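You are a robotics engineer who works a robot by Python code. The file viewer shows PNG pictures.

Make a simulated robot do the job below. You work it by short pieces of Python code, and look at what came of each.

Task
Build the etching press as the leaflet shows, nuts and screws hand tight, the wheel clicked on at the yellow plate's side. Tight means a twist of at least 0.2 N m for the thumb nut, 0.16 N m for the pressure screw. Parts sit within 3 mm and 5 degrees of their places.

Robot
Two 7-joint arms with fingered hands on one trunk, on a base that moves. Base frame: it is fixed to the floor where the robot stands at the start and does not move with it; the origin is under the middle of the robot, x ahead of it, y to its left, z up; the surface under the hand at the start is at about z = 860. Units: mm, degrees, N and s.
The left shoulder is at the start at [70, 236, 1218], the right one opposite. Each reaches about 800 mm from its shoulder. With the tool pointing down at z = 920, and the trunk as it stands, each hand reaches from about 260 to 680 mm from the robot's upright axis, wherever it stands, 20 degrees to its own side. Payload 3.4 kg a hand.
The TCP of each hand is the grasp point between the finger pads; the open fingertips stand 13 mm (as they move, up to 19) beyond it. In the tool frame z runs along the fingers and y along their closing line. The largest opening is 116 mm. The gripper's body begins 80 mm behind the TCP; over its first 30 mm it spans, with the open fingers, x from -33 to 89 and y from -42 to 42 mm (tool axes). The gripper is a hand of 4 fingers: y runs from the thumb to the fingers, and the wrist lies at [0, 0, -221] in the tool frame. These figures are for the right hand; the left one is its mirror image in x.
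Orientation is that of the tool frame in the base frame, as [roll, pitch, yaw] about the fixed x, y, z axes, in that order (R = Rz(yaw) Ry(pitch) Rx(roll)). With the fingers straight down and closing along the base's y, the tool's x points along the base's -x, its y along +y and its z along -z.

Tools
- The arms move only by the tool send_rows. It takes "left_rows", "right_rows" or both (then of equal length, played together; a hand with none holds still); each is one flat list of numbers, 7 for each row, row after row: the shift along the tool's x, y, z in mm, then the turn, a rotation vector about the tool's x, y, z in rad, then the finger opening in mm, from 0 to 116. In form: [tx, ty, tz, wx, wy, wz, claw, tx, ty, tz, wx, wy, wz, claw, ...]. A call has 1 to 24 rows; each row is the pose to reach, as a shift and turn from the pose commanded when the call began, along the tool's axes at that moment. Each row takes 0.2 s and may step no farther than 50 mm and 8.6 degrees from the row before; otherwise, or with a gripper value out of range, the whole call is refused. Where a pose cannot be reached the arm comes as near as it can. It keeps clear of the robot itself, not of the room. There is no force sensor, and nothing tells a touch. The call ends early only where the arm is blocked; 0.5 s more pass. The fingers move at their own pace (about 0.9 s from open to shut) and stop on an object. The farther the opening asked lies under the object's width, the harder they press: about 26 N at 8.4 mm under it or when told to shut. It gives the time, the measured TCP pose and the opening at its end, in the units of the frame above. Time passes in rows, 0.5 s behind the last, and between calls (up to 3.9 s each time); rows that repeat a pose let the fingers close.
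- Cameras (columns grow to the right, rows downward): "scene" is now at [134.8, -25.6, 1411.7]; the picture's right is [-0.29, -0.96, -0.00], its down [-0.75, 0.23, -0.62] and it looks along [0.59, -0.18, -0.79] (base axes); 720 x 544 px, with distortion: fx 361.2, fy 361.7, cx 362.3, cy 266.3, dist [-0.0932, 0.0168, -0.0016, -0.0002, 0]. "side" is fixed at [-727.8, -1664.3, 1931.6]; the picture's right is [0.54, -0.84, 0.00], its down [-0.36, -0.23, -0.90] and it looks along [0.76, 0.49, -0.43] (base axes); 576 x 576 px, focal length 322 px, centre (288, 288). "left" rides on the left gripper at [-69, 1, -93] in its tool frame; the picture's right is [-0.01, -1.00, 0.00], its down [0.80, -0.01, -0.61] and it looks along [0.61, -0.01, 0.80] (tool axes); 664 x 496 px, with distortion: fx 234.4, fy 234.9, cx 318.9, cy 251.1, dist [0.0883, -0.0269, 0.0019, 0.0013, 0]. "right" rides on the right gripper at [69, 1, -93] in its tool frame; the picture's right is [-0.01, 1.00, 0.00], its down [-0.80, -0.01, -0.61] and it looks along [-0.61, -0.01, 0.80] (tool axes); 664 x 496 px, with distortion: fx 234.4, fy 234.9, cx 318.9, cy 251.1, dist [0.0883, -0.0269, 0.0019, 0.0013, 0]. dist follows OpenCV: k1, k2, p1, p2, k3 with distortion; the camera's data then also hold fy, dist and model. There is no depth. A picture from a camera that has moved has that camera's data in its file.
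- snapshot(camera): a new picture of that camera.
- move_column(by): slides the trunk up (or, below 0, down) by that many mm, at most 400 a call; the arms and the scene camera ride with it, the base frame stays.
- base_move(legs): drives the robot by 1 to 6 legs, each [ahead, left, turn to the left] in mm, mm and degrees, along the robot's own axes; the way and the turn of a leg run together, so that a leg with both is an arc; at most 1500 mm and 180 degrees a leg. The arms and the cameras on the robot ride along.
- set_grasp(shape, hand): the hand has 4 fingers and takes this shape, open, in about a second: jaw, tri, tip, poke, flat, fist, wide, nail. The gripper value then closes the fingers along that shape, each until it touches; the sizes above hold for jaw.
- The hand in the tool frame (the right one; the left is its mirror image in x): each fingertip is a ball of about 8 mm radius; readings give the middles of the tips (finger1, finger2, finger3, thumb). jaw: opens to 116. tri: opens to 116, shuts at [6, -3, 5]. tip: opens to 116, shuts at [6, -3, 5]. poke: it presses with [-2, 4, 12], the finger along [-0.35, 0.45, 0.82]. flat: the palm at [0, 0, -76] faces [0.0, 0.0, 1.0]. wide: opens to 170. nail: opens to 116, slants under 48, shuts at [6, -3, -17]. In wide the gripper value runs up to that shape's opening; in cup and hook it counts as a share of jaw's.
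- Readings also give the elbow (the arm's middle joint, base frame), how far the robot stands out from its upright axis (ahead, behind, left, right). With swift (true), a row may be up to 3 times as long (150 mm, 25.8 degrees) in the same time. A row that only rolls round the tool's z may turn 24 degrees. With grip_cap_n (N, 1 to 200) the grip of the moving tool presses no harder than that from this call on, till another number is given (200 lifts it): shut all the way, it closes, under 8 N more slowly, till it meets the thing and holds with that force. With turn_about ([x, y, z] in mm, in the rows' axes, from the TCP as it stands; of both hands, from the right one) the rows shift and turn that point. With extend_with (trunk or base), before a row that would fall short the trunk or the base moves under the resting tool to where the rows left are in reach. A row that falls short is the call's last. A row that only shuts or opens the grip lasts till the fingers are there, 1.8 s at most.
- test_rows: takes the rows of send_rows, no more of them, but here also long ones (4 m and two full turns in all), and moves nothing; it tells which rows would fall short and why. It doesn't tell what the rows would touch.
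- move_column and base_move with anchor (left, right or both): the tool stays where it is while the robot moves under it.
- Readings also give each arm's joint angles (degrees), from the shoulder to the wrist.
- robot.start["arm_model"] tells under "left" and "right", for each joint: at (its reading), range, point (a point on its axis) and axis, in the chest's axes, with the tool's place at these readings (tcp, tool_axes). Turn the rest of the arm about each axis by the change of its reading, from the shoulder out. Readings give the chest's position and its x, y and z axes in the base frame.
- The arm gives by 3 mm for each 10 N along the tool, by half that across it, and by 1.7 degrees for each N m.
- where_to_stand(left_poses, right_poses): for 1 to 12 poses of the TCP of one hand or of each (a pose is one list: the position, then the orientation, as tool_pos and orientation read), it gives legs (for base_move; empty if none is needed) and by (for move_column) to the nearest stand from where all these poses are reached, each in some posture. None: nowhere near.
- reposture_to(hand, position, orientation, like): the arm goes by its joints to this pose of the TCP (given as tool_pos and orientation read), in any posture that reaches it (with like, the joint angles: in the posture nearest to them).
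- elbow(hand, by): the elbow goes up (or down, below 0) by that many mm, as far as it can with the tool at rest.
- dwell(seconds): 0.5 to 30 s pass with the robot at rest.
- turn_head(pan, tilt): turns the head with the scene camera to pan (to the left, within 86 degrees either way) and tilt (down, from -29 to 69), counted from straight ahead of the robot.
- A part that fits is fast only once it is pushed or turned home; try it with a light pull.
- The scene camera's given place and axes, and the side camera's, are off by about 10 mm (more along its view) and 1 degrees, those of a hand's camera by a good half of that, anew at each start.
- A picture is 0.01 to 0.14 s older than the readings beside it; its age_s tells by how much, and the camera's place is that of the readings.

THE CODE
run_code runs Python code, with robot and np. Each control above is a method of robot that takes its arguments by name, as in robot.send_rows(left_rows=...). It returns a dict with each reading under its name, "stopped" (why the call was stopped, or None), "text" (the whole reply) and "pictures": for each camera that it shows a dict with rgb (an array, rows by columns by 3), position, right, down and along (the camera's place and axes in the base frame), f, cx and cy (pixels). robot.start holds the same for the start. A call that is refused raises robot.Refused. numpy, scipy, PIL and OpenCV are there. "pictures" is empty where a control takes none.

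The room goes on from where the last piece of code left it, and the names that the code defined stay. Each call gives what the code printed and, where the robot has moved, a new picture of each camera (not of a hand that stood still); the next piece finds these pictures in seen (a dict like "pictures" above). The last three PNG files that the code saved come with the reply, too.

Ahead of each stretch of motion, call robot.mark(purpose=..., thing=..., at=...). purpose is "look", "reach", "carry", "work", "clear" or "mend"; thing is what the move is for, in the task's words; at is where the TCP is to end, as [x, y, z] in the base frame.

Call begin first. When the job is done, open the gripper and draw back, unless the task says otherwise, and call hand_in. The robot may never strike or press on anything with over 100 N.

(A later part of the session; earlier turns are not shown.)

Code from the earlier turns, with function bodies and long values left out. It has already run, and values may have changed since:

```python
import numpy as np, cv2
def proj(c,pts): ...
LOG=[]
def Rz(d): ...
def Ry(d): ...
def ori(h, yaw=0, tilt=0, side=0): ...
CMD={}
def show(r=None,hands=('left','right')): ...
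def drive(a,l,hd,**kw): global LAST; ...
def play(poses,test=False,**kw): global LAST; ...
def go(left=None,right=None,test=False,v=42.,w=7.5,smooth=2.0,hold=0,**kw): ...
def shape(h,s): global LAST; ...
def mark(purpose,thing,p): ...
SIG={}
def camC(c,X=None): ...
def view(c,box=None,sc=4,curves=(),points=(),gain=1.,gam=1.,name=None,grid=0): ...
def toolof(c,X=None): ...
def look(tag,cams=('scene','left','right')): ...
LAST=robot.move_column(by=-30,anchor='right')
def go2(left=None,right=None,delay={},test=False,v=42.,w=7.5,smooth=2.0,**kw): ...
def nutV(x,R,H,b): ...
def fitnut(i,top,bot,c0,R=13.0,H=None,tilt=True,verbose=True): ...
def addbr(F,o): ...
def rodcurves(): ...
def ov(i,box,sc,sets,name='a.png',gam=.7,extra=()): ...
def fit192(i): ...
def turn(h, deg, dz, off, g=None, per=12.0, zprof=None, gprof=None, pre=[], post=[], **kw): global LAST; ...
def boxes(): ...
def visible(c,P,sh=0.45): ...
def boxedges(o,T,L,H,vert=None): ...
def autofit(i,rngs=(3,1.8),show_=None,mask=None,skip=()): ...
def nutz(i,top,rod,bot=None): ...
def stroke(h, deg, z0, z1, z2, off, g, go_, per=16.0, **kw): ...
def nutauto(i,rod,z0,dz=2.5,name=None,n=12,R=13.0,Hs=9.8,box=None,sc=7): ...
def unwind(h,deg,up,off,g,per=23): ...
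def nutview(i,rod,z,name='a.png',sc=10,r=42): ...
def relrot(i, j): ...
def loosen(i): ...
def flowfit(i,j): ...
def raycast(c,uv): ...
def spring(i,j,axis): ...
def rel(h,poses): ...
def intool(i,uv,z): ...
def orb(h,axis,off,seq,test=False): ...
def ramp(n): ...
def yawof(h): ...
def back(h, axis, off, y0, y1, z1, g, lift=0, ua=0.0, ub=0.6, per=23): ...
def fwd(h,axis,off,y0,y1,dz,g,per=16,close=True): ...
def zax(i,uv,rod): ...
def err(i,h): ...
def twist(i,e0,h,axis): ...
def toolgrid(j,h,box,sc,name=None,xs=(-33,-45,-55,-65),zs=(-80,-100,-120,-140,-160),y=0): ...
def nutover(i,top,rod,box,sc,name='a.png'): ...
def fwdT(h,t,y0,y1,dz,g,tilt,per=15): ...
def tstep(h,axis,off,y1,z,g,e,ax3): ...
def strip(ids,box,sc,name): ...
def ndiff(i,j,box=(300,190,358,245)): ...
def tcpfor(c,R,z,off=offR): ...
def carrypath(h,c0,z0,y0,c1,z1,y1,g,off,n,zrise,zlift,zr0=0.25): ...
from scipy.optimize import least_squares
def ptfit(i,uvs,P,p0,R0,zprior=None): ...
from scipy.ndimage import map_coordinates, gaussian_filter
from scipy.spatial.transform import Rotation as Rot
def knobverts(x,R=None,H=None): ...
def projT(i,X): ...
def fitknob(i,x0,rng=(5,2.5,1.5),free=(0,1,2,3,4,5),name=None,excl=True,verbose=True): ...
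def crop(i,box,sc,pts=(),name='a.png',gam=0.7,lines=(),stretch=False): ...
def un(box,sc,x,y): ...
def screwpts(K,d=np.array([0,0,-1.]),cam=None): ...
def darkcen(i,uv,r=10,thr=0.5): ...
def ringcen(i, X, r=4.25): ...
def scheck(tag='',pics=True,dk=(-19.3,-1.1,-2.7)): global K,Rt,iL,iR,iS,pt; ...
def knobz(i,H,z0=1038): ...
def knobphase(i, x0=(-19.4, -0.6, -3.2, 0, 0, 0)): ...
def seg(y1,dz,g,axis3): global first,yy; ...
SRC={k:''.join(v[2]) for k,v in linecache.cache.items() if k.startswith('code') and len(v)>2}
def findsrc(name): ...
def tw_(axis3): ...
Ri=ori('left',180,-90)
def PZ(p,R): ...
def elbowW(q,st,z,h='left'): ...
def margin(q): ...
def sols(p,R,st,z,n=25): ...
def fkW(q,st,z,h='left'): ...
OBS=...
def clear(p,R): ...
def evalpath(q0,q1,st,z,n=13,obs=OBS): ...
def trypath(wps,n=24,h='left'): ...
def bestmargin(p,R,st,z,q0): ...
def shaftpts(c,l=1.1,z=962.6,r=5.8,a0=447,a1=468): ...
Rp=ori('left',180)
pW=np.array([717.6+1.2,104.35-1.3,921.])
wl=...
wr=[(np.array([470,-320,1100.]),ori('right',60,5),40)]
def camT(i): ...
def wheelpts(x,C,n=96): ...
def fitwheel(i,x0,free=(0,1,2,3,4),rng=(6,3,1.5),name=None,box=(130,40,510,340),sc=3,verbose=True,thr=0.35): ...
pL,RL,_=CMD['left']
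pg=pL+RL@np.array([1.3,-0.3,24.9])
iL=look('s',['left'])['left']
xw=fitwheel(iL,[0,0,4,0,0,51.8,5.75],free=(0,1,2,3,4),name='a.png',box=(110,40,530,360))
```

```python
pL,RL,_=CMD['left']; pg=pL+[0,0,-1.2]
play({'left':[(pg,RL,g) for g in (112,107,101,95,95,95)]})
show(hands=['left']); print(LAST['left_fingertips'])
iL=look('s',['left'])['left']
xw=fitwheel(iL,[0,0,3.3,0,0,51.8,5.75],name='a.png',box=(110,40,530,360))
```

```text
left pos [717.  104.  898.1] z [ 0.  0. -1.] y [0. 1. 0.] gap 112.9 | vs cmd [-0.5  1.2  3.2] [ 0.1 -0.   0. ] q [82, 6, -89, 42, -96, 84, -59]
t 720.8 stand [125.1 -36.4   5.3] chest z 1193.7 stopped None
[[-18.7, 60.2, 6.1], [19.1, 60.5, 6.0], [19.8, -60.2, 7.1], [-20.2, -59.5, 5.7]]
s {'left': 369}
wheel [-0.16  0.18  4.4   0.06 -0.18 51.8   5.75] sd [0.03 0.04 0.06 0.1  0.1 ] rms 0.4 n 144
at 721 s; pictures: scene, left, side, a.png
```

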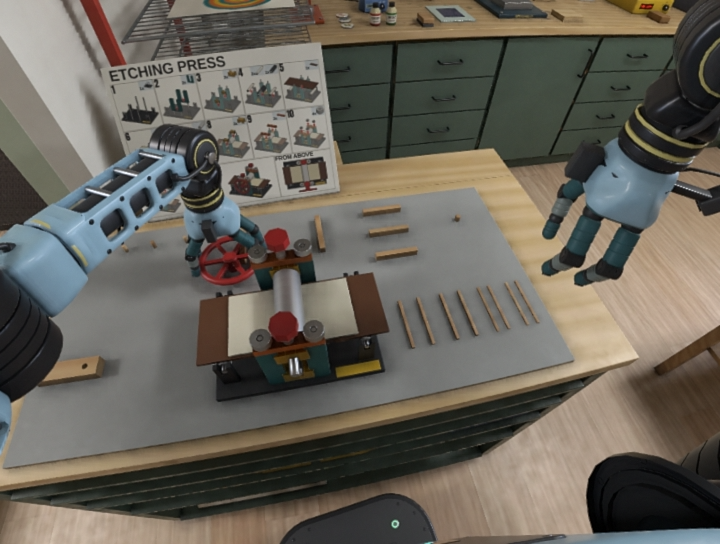

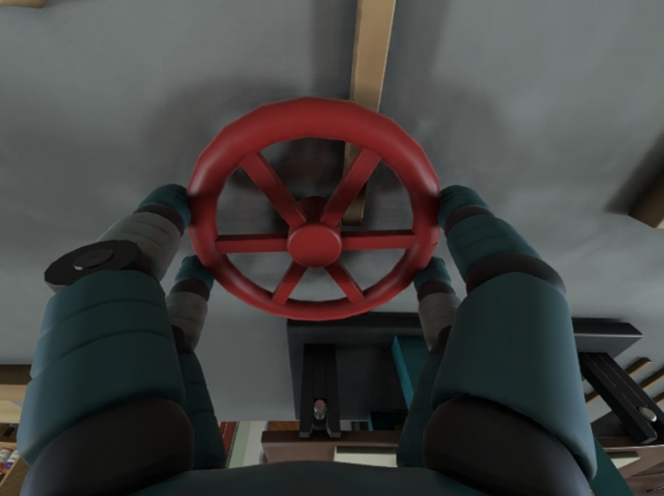

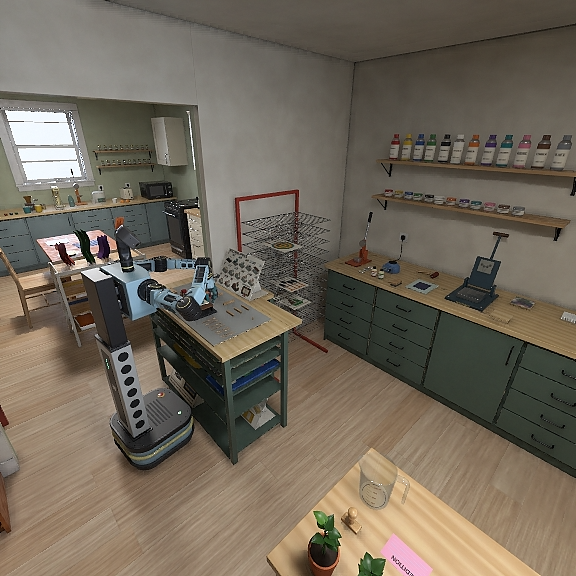

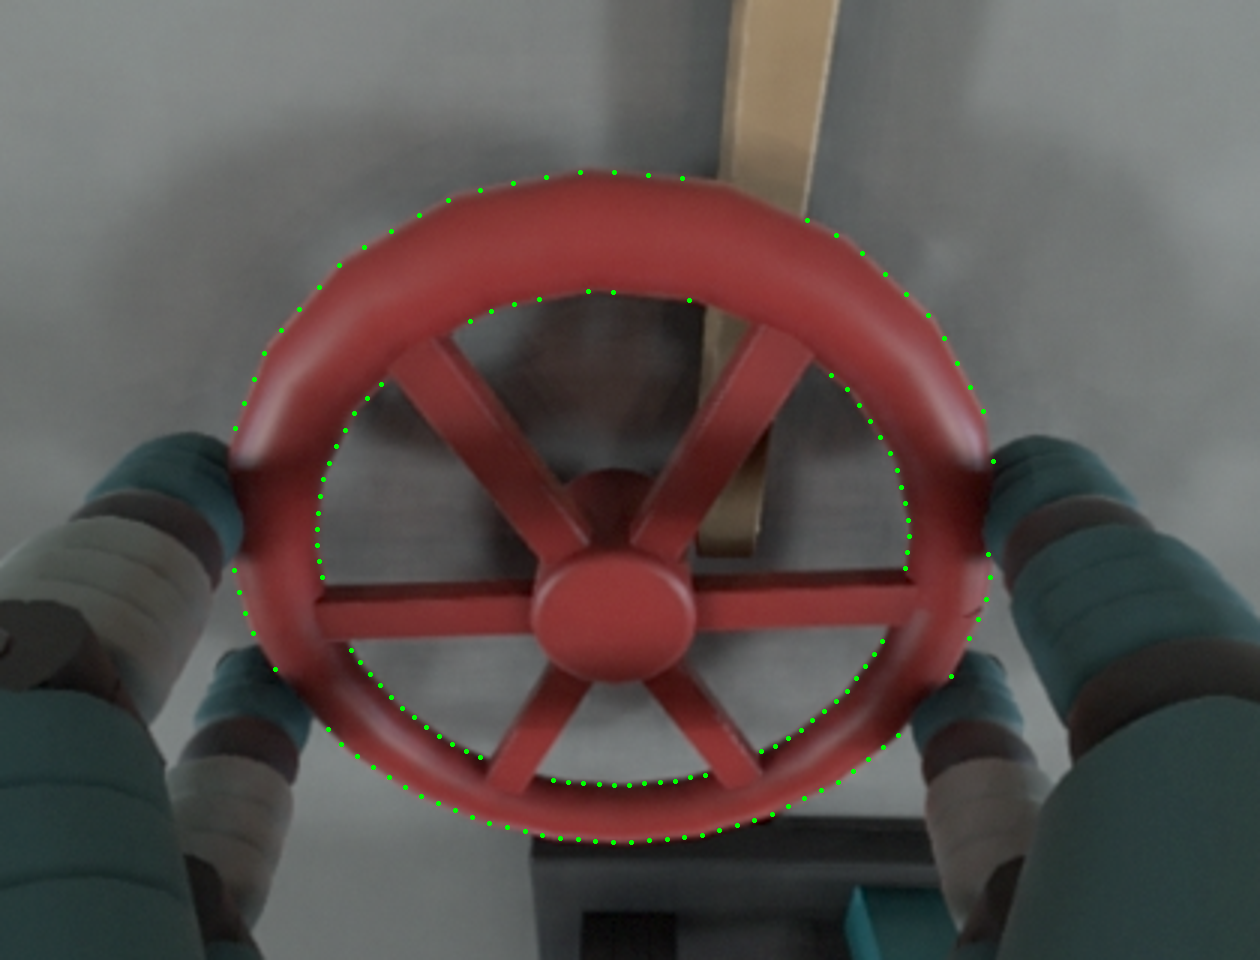

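```python
pL,RL,_=CMD['left']
mark('carry','wheel',[440.5,1.1,962.6])
path=[(pL+[0,0,14],RL,95,7),(pL+[-4,2,70],RL,95,25),(np.array([690,112,1088.]),RL,95,36)]
go(left=path,test=True)
go(left=path)
show(hands=['left']); print(LAST['left_fingertips'])
iL=look('s',['left'])['left']
xw=fitwheel(iL,xw,name='a.png',box=(110,40,530,360))
```

```text
every row is in reach
left fingertips at the last pose, as now bent (base frame): [[729.0, -3.0, 1084.0], [692.0, 6.0, 1084.0], [663.0, -111.0, 1083.0], [701.0, -120.0, 1084.0]]
left pos [ 688.4  113.1 1091.2] z [ 0.  0. -1.] y [0. 1. 0.] gap 112.9 | vs cmd [-1.6  1.1  3.2] [ 0.1 -0.   0. ] q [99, 14, -82, 56, -88, 103, -53]
t 723.4 stand [125.1 -36.4   5.3] chest z 1193.7 stopped None
[[-18.7, 60.2, 6.1], [19.1, 60.5, 6.0], [19.8, -60.2, 7.1], [-19.3, -59.8, 6.3]]
s {'left': 370}
wheel [-0.12  0.24  4.83  0.12 -0.14 51.8   5.75] sd [0.04 0.06 0.11 0.15 0.17] rms 0.58 n 132
at 723 s; pictures: scene, left, side, a.png
```

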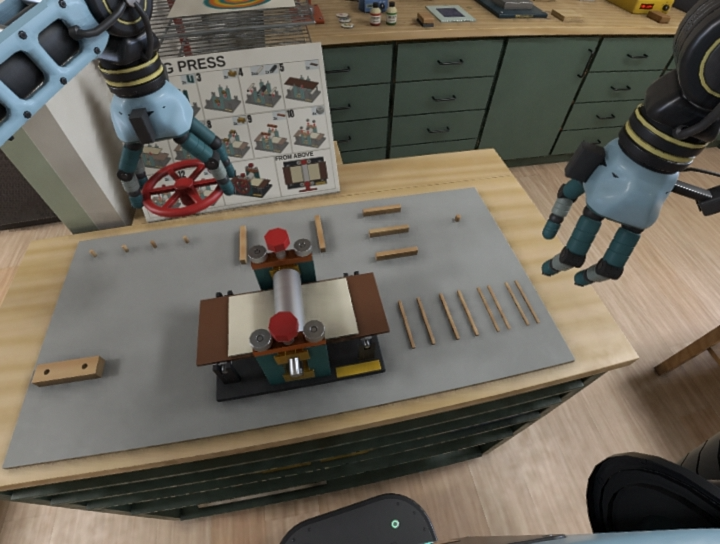

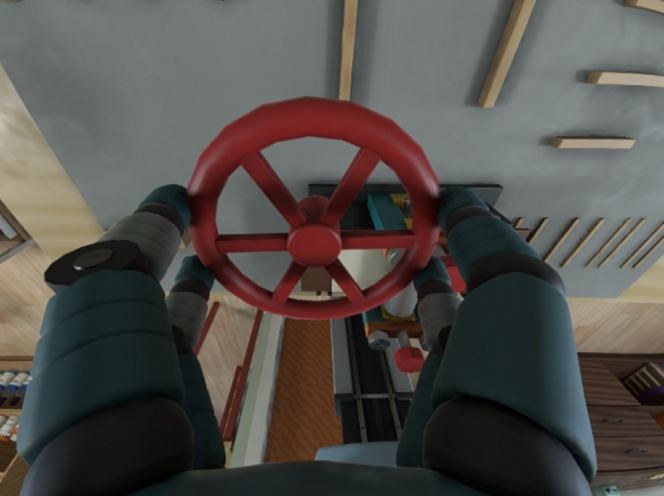

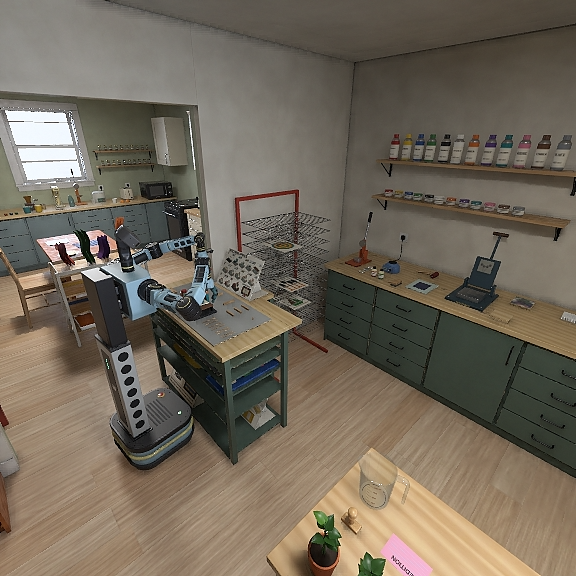

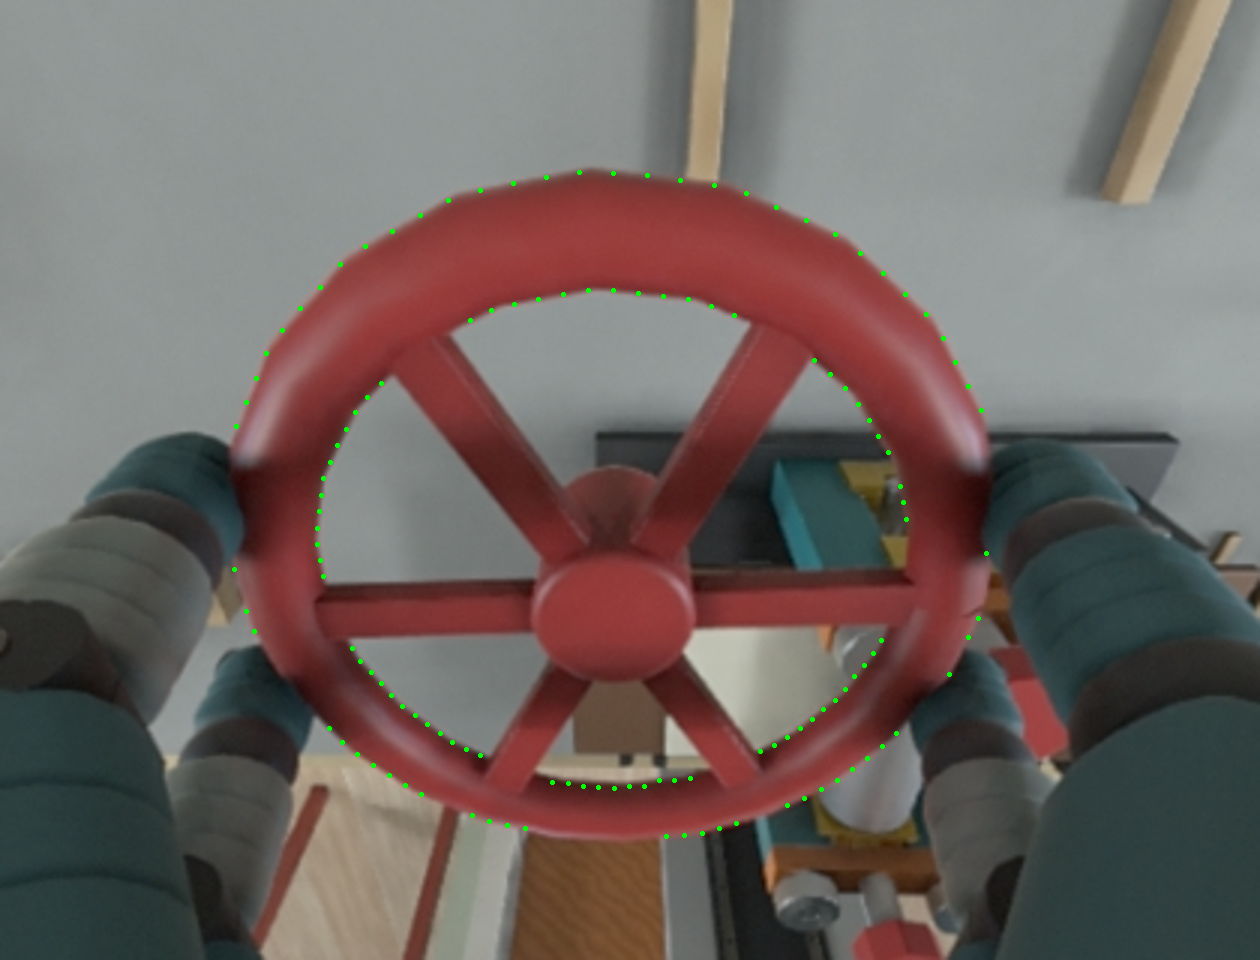

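```python
T=np.array([200,-60,170])
w=[(np.array([400,40,962.6])+T,ori('left',180,-80),95),(np.array([385,1,962.6])+T,Ri,95),(np.array([390,1,962.6])+T,Rz(5)@Ry(-5)@Ri,95),(np.array([452,1,962.6])+T,Rz(5)@Ry(-5)@Ri,95)]
s=trypath(w); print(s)
print(findsrc('sync')[-1][1]); print(findsrc('resync')[-1][1])
if s.startswith('every'):
    drive(-75,23.6,5.3)
    show()
```

```text
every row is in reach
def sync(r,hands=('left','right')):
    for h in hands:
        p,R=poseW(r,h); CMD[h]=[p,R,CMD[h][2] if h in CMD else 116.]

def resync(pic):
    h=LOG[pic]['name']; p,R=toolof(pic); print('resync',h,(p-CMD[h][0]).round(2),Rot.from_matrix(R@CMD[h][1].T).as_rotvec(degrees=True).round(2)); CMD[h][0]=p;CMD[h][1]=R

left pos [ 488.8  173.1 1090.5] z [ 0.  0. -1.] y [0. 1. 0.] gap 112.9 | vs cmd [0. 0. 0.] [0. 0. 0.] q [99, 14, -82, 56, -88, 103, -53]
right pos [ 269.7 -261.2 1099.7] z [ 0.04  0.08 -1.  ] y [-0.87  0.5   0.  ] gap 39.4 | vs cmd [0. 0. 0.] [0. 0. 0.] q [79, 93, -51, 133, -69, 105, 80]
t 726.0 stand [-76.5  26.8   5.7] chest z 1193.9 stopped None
at 726 s; pictures: scene, right, left, side
```

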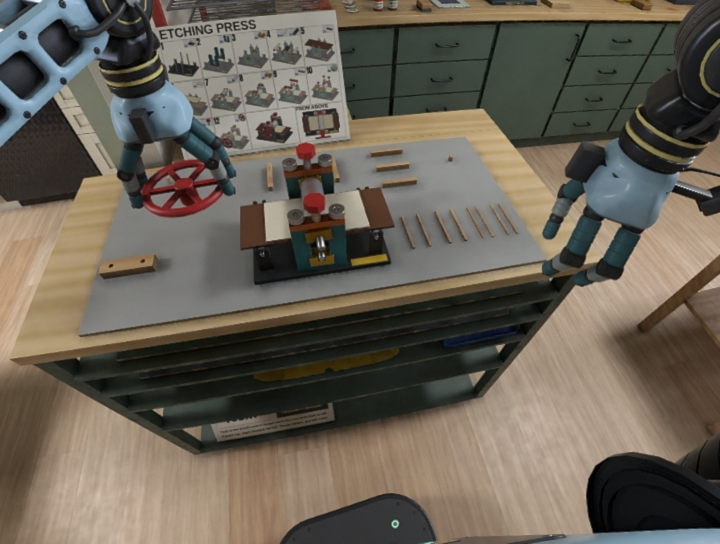

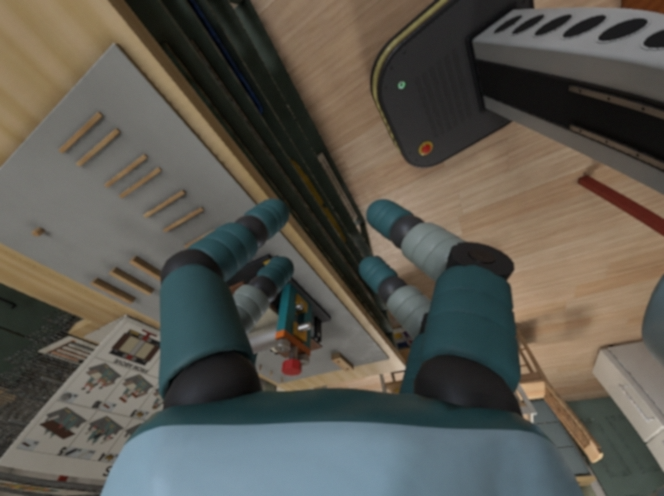

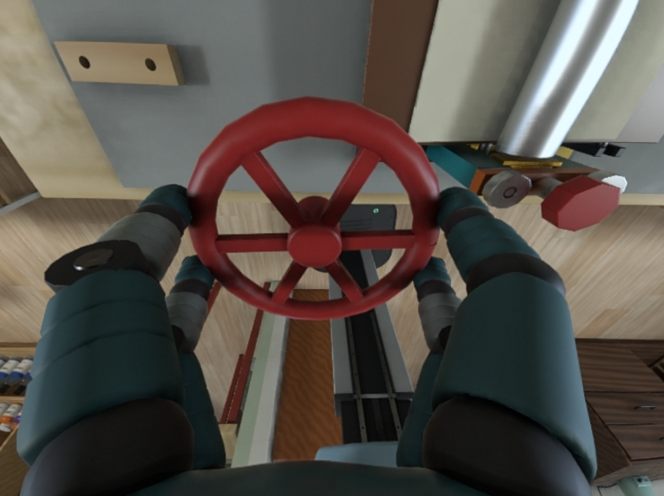

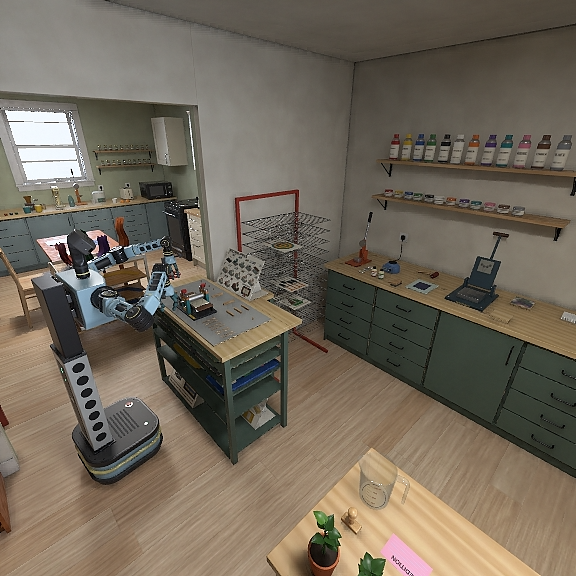

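```python
path=[(np.array([420,90,1120.]),ori('left',180,-55),95),(np.array([388,1,1132.6]),Ri,95)]
r=go(left=path,test=True,w=7)
if r['text'].startswith('every'):
    go(left=path,w=7)
    show(); print(LAST['left_fingertips'], LAST['left_elbow'])
    iL=look('s',['left'])['left']
    xw=fitwheel(iL,xw,name='a.png',box=(110,40,530,360))
```

```text
every row is in reach
left fingertips at the last pose, as now bent (base frame): [[397.0, -35.0, 1151.0], [397.0, -35.0, 1113.0], [369.0, -152.0, 1114.0], [368.0, -152.0, 1152.0]]
left pos [ 387.3    2.7 1131.5] z [ 1. -0. -0.] y [ 0.  1. -0.] gap 112.8 | vs cmd [-0.7  1.7 -1.1] [-0.17  0.25 -0.1 ] q [113, -2, -114, 122, -160, 107, 35]
right pos [ 270.2 -261.1 1099.4] z [ 0.04  0.08 -1.  ] y [-0.87  0.5   0.  ] gap 39.4 | vs cmd [ 0.5  0.1 -0.3] [0. 0. 0.] q [79, 92, -52, 133, -69, 104, 80]
t 729.6 stand [-76.5  26.8   5.7] chest z 1195.0 stopped None
[[-18.7, 60.2, 6.1], [19.1, 60.5, 6.0], [18.6, -59.2, 6.8], [-19.3, -59.8, 6.3]] [283.0, 195.0, 1294.9]
s {'left': 371}
wheel [-0.24  0.33  5.4   0.   -0.49 51.8   5.75] sd [0.04 0.07 0.11 0.17 0.18] rms 0.52 n 94
at 730 s; pictures: scene, left, side, a.png
```

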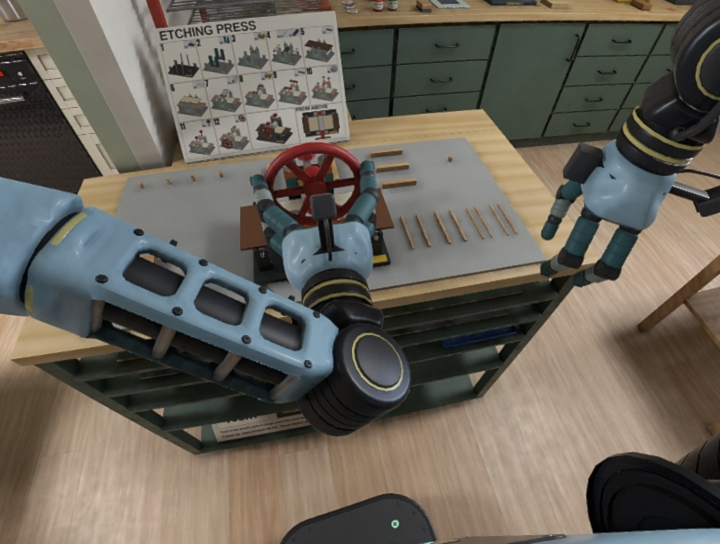

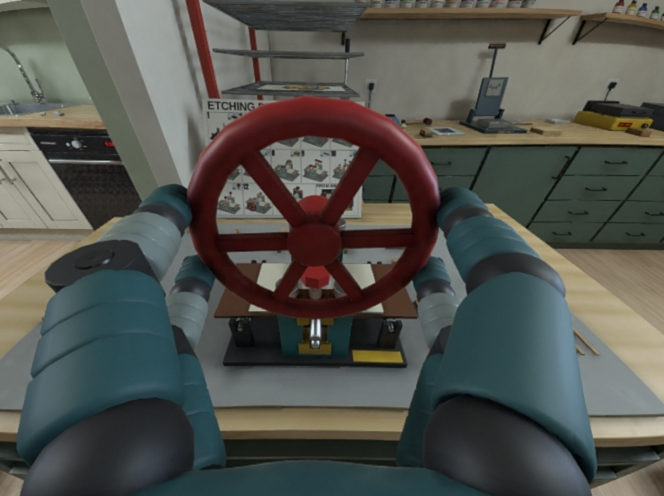

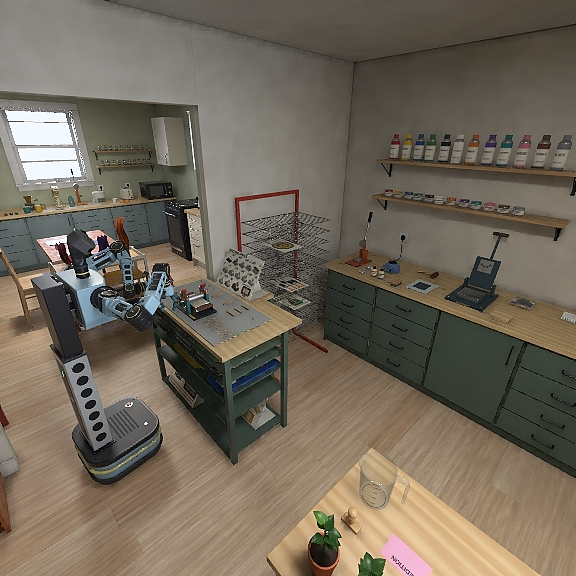

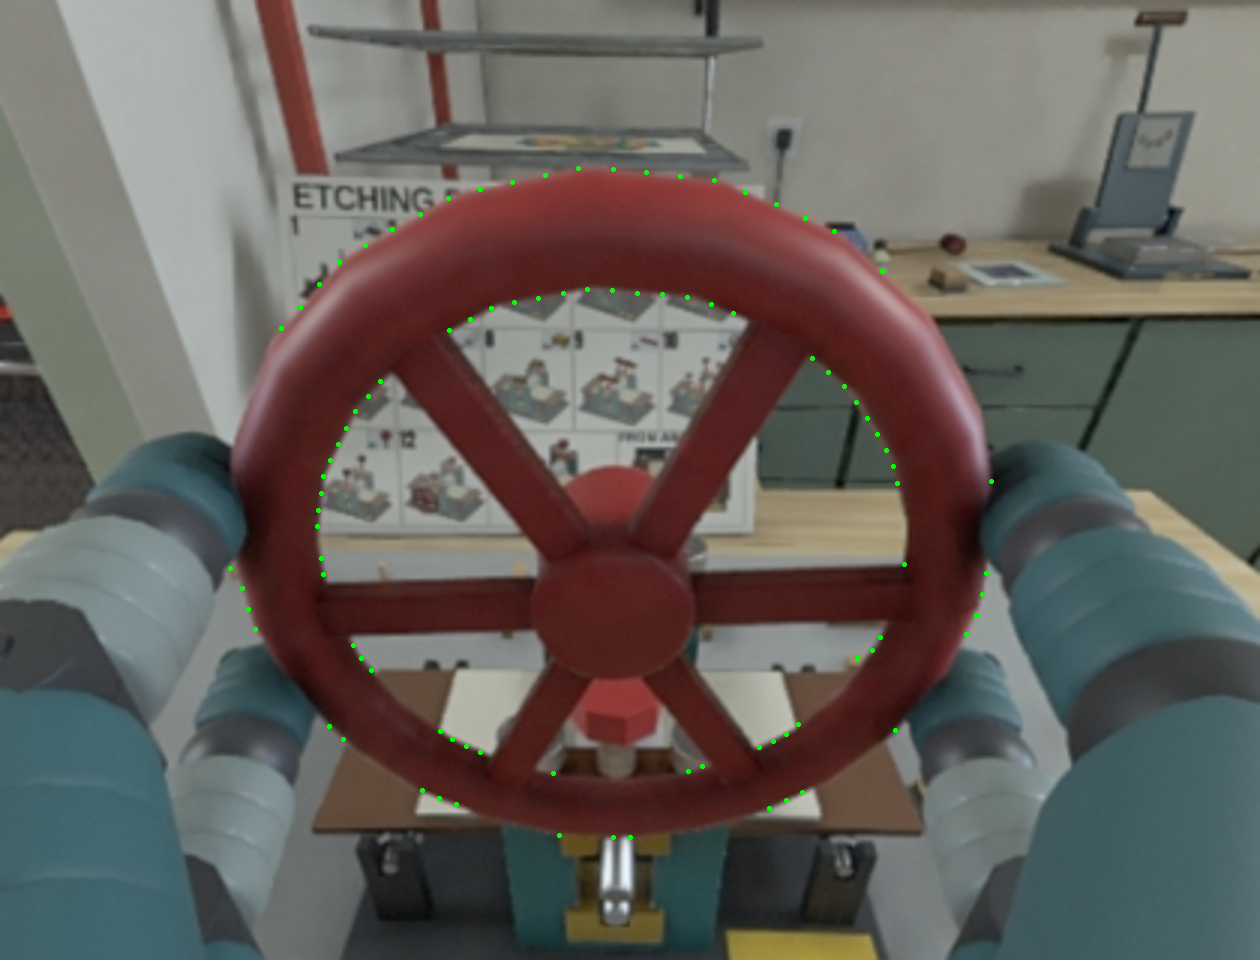

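```python
print(findsrc('autofit')[-1][1]); print(findsrc('loosen')[-1][1]); print(findsrc('toolof')[-1][1]); print(findsrc('camC')[-1][1]); print(findsrc('look')[-1][1])
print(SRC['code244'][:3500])
```

```text
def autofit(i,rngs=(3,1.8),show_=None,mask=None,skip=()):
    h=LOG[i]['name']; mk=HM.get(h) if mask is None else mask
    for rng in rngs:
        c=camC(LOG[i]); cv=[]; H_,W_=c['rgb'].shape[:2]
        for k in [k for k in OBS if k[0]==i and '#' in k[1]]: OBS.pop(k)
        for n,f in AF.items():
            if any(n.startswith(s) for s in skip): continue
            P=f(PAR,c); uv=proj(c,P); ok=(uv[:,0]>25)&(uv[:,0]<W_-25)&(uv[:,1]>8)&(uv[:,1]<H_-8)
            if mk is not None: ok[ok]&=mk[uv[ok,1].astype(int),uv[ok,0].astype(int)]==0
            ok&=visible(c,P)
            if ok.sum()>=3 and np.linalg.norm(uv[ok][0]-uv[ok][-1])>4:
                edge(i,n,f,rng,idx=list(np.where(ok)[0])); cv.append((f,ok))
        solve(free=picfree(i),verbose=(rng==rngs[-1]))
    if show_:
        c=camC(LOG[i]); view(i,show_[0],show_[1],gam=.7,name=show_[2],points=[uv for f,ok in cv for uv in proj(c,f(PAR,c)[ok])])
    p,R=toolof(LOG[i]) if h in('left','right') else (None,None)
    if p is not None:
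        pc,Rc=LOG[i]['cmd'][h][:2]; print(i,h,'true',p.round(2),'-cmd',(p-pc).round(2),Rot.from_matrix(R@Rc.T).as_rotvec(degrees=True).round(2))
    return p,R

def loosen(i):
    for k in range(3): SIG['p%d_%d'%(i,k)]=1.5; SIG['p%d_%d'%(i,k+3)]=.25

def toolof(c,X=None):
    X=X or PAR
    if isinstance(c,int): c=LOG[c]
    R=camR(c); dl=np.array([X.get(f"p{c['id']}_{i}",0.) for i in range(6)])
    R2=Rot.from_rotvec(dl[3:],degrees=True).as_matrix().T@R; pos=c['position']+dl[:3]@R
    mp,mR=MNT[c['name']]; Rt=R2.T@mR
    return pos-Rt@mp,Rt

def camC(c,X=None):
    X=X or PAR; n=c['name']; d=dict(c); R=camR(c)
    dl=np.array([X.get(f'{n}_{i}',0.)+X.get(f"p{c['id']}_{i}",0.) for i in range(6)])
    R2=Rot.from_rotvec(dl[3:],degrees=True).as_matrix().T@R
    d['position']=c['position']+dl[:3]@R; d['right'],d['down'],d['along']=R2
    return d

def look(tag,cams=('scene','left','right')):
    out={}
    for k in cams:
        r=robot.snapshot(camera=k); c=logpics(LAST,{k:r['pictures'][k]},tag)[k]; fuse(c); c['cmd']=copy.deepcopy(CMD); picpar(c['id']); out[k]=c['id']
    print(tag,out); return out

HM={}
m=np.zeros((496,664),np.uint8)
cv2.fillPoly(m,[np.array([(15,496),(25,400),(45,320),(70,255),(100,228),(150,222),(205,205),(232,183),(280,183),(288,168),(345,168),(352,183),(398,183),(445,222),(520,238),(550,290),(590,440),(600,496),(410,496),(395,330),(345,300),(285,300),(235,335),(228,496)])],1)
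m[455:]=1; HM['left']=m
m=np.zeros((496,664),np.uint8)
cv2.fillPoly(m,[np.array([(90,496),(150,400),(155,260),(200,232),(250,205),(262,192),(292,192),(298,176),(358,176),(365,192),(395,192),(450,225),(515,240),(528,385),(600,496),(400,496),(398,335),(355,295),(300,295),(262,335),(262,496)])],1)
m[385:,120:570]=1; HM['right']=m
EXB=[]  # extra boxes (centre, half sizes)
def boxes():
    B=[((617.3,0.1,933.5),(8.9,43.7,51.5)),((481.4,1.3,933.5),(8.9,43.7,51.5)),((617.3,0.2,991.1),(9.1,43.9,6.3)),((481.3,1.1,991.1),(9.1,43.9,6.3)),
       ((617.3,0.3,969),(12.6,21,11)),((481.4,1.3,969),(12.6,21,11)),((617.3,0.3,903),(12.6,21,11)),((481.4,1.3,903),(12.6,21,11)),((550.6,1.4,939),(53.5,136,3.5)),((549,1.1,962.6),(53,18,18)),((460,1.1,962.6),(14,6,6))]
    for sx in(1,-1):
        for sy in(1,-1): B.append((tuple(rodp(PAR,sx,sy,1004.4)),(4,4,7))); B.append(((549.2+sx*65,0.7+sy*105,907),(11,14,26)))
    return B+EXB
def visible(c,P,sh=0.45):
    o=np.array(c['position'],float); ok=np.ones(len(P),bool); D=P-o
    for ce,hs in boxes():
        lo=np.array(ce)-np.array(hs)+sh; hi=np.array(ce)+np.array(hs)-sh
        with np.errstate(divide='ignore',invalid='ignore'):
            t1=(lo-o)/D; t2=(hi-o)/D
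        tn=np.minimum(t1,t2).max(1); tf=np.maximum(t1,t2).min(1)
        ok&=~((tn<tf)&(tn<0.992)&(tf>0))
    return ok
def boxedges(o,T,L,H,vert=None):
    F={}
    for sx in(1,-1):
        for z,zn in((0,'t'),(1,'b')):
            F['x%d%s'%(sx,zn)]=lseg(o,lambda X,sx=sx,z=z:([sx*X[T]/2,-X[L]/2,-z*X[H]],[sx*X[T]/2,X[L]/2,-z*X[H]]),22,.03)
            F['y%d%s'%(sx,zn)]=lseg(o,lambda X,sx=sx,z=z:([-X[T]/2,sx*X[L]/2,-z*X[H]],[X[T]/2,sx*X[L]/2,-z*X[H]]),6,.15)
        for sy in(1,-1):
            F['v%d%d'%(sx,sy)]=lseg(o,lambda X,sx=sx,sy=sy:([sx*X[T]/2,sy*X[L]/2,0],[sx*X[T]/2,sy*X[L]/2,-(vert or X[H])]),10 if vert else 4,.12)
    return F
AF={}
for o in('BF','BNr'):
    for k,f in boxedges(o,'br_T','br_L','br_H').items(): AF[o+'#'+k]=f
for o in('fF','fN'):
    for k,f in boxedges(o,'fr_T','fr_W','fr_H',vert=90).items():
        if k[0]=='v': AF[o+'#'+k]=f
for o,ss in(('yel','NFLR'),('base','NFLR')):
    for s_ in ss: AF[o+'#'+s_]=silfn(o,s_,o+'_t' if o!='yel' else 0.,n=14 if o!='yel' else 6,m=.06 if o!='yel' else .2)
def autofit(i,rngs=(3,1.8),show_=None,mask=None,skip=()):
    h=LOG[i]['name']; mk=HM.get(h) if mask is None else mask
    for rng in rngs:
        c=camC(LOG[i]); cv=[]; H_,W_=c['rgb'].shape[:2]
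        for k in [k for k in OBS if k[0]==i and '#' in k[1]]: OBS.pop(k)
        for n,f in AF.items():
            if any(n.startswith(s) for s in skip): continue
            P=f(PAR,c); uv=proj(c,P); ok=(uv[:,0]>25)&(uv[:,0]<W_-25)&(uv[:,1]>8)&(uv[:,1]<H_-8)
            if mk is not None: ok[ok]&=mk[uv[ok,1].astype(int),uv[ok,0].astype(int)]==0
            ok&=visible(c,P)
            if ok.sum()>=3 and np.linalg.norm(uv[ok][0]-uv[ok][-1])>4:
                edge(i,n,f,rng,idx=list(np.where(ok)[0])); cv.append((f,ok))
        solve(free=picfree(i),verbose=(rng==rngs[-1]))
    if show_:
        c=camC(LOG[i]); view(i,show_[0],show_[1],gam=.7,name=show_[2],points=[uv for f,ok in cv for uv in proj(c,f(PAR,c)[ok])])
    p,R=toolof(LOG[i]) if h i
at 730 s; pictures: none, as the robot has not moved
```

```python
OBST=OBS; OBS={}
import cv2
def wheelmask(i,x):
    m=np.zeros((496,664),np.uint8); C=camT(i); O,I_,M,Q=wheelpts(x,C)
    uo=projT(i,O)[:,:2]; ui=projT(i,I_)[:,:2]
    cv2.fillPoly(m,[np.round(uo).astype(np.int32)],1); cv2.fillPoly(m,[np.round(ui).astype(np.int32)],0)
    c0=np.array(x[:3])
    def hull(P): cv2.fillConvexPoly(m,cv2.convexHull(np.round(projT(i,c0+np.array(P)@Q.T)[:,:2]).astype(np.int32)),1)
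    for k in range(6):
        a=np.radians(29+60*k); d=np.array([np.cos(a),np.sin(a),0]); s=np.array([-d[1],d[0],0])
        hull([d*r+s*w+[0,0,z] for r in (5,50) for w in (-3.8,3.8) for z in (-3.5,3.5)])
    t=np.linspace(0,2*np.pi,24,endpoint=False); hull([[12.6*np.cos(a),12.6*np.sin(a),z] for a in t for z in (-4,23.5)])
    cv2.fillPoly(m,[np.array([(10,496),(15,400),(42,270),(90,235),(135,200),(160,180),(195,185),(200,255),(218,265),(212,330),(228,430),(228,496)])],1)
    cv2.fillPoly(m,[np.array([(605,496),(590,400),(565,275),(520,235),(485,200),(460,182),(432,185),(428,255),(410,265),(412,330),(395,430),(395,496)])],1)
    m[458:]=1
    return cv2.dilate(m,np.ones((7,7),np.uint8))
def loosen2(i,sp=4,sr=.4):
    for k in range(3): SIG['p%d_%d'%(i,k)]=sp; SIG['p%d_%d'%(i,k+3)]=sr
loosen2(iL); pt,Rt=autofit(iL,rngs=(4,2.5,1.8),mask=wheelmask(iL,xw),show_=((200,250,440,400),5,'a.png'))
c=camC(LOG[iL]); crop(iL,(295,310,337,362),16,list(proj(c,shaftpts(c,a0=448.8))),'b.png',stretch=True,gam=0.8)
```

```text
rms px 0.353 n 6
a.png pic 371 x0,y0,sc 200 250 5
371 left true [ 389.52    1.87 1129.57] -cmd [ 1.52  0.87 -3.03] [-0.4   0.38 -0.05]
at 730 s; pictures: a.png, b.png
```

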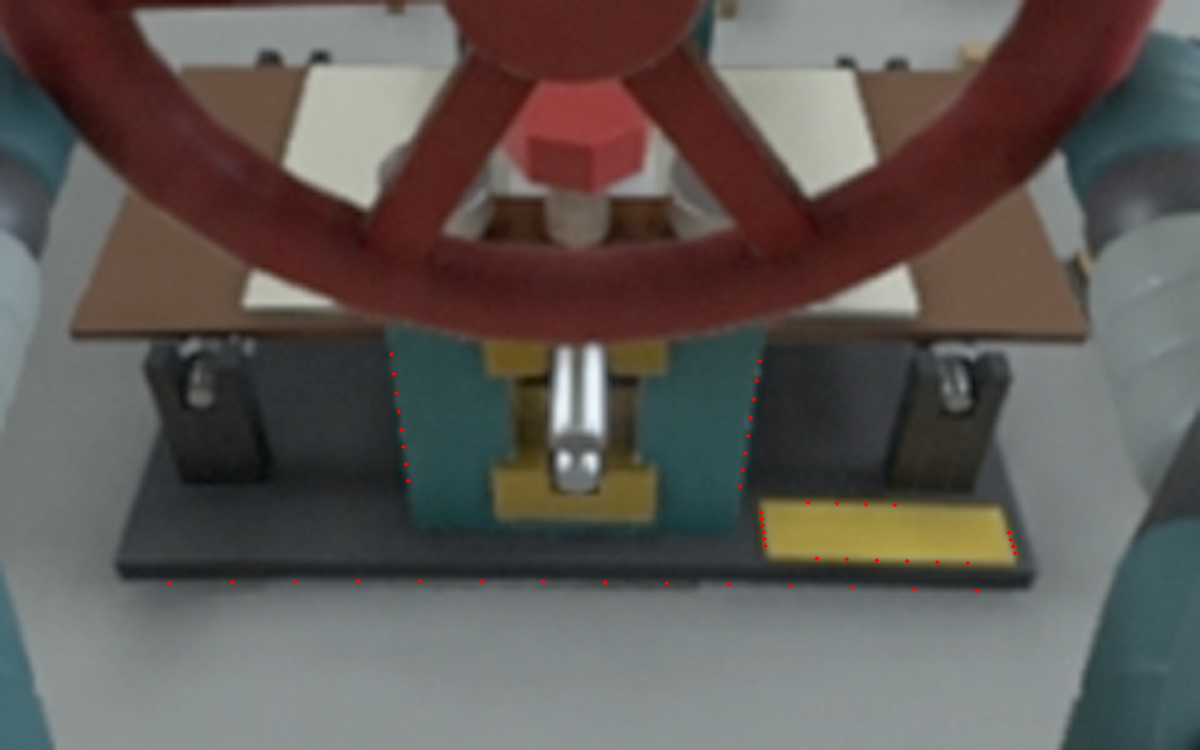

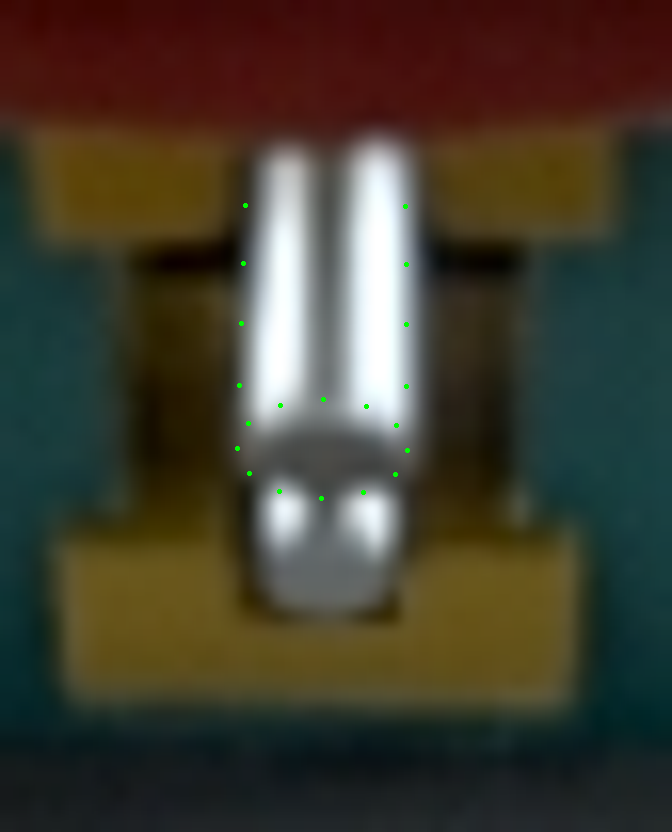

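```python
LAST=robot.move_column(by=-168)
for h in ('left','right'): CMD[h][0]=CMD[h][0]+[0,0,-168]
show(); print(LAST['left_fingertips'], LAST['stopped'])
ids=look('s',['left','right','scene']); iL,iR,iS=ids['left'],ids['right'],ids['scene']
xw=fitwheel(iL,xw,name='c.png',box=(110,40,530,360))
loosen2(iL); pt,Rt=autofit(iL,rngs=(4,2.5,1.8),mask=wheelmask(iL,xw),show_=((130,60,510,400),3,'a.png'))
c=camC(LOG[iL]); crop(iL,(285,150,345,215),14,list(proj(c,shaftpts(c,a0=448.8))),'b.png',stretch=True,gam=0.8)
```

```text
left pos [387.    2.4 965.3] z [ 1. -0.  0.] y [ 0.  1. -0.] gap 112.8 | vs cmd [-1.   1.4  0.7] [-0.07 -0.07 -0.2 ] q [114, -2, -114, 122, -159, 107, 35]
right pos [ 270.1 -260.1  932.6] z [ 0.04  0.08 -1.  ] y [-0.87  0.5   0.  ] gap 39.4 | vs cmd [0.4 1.1 0.9] [0. 0. 0.] q [82, 92, -54, 133, -69, 105, 80]
t 732.4 stand [-76.5  26.8   5.7] chest z 1027.4 stopped None
[[-18.8, 60.2, 7.2], [19.1, 60.5, 6.0], [18.6, -59.2, 6.8], [-19.3, -59.8, 6.3]] None
s {'left': 372, 'right': 373, 'scene': 374}
wheel [-0.27  0.19  5.7  -0.05 -0.35 51.8   5.75] sd [0.03 0.05 0.09 0.1  0.14] rms 0.41 n 117
rms px 0.441 n 6
a.png pic 372 x0,y0,sc 130 60 3
372 left true [391.31   1.99 963.44] -cmd [ 3.31  0.99 -1.16] [-0.2  -0.37 -0.44]
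at 732 s; pictures: scene, right, left, side, c.png, a.png, b.png
```

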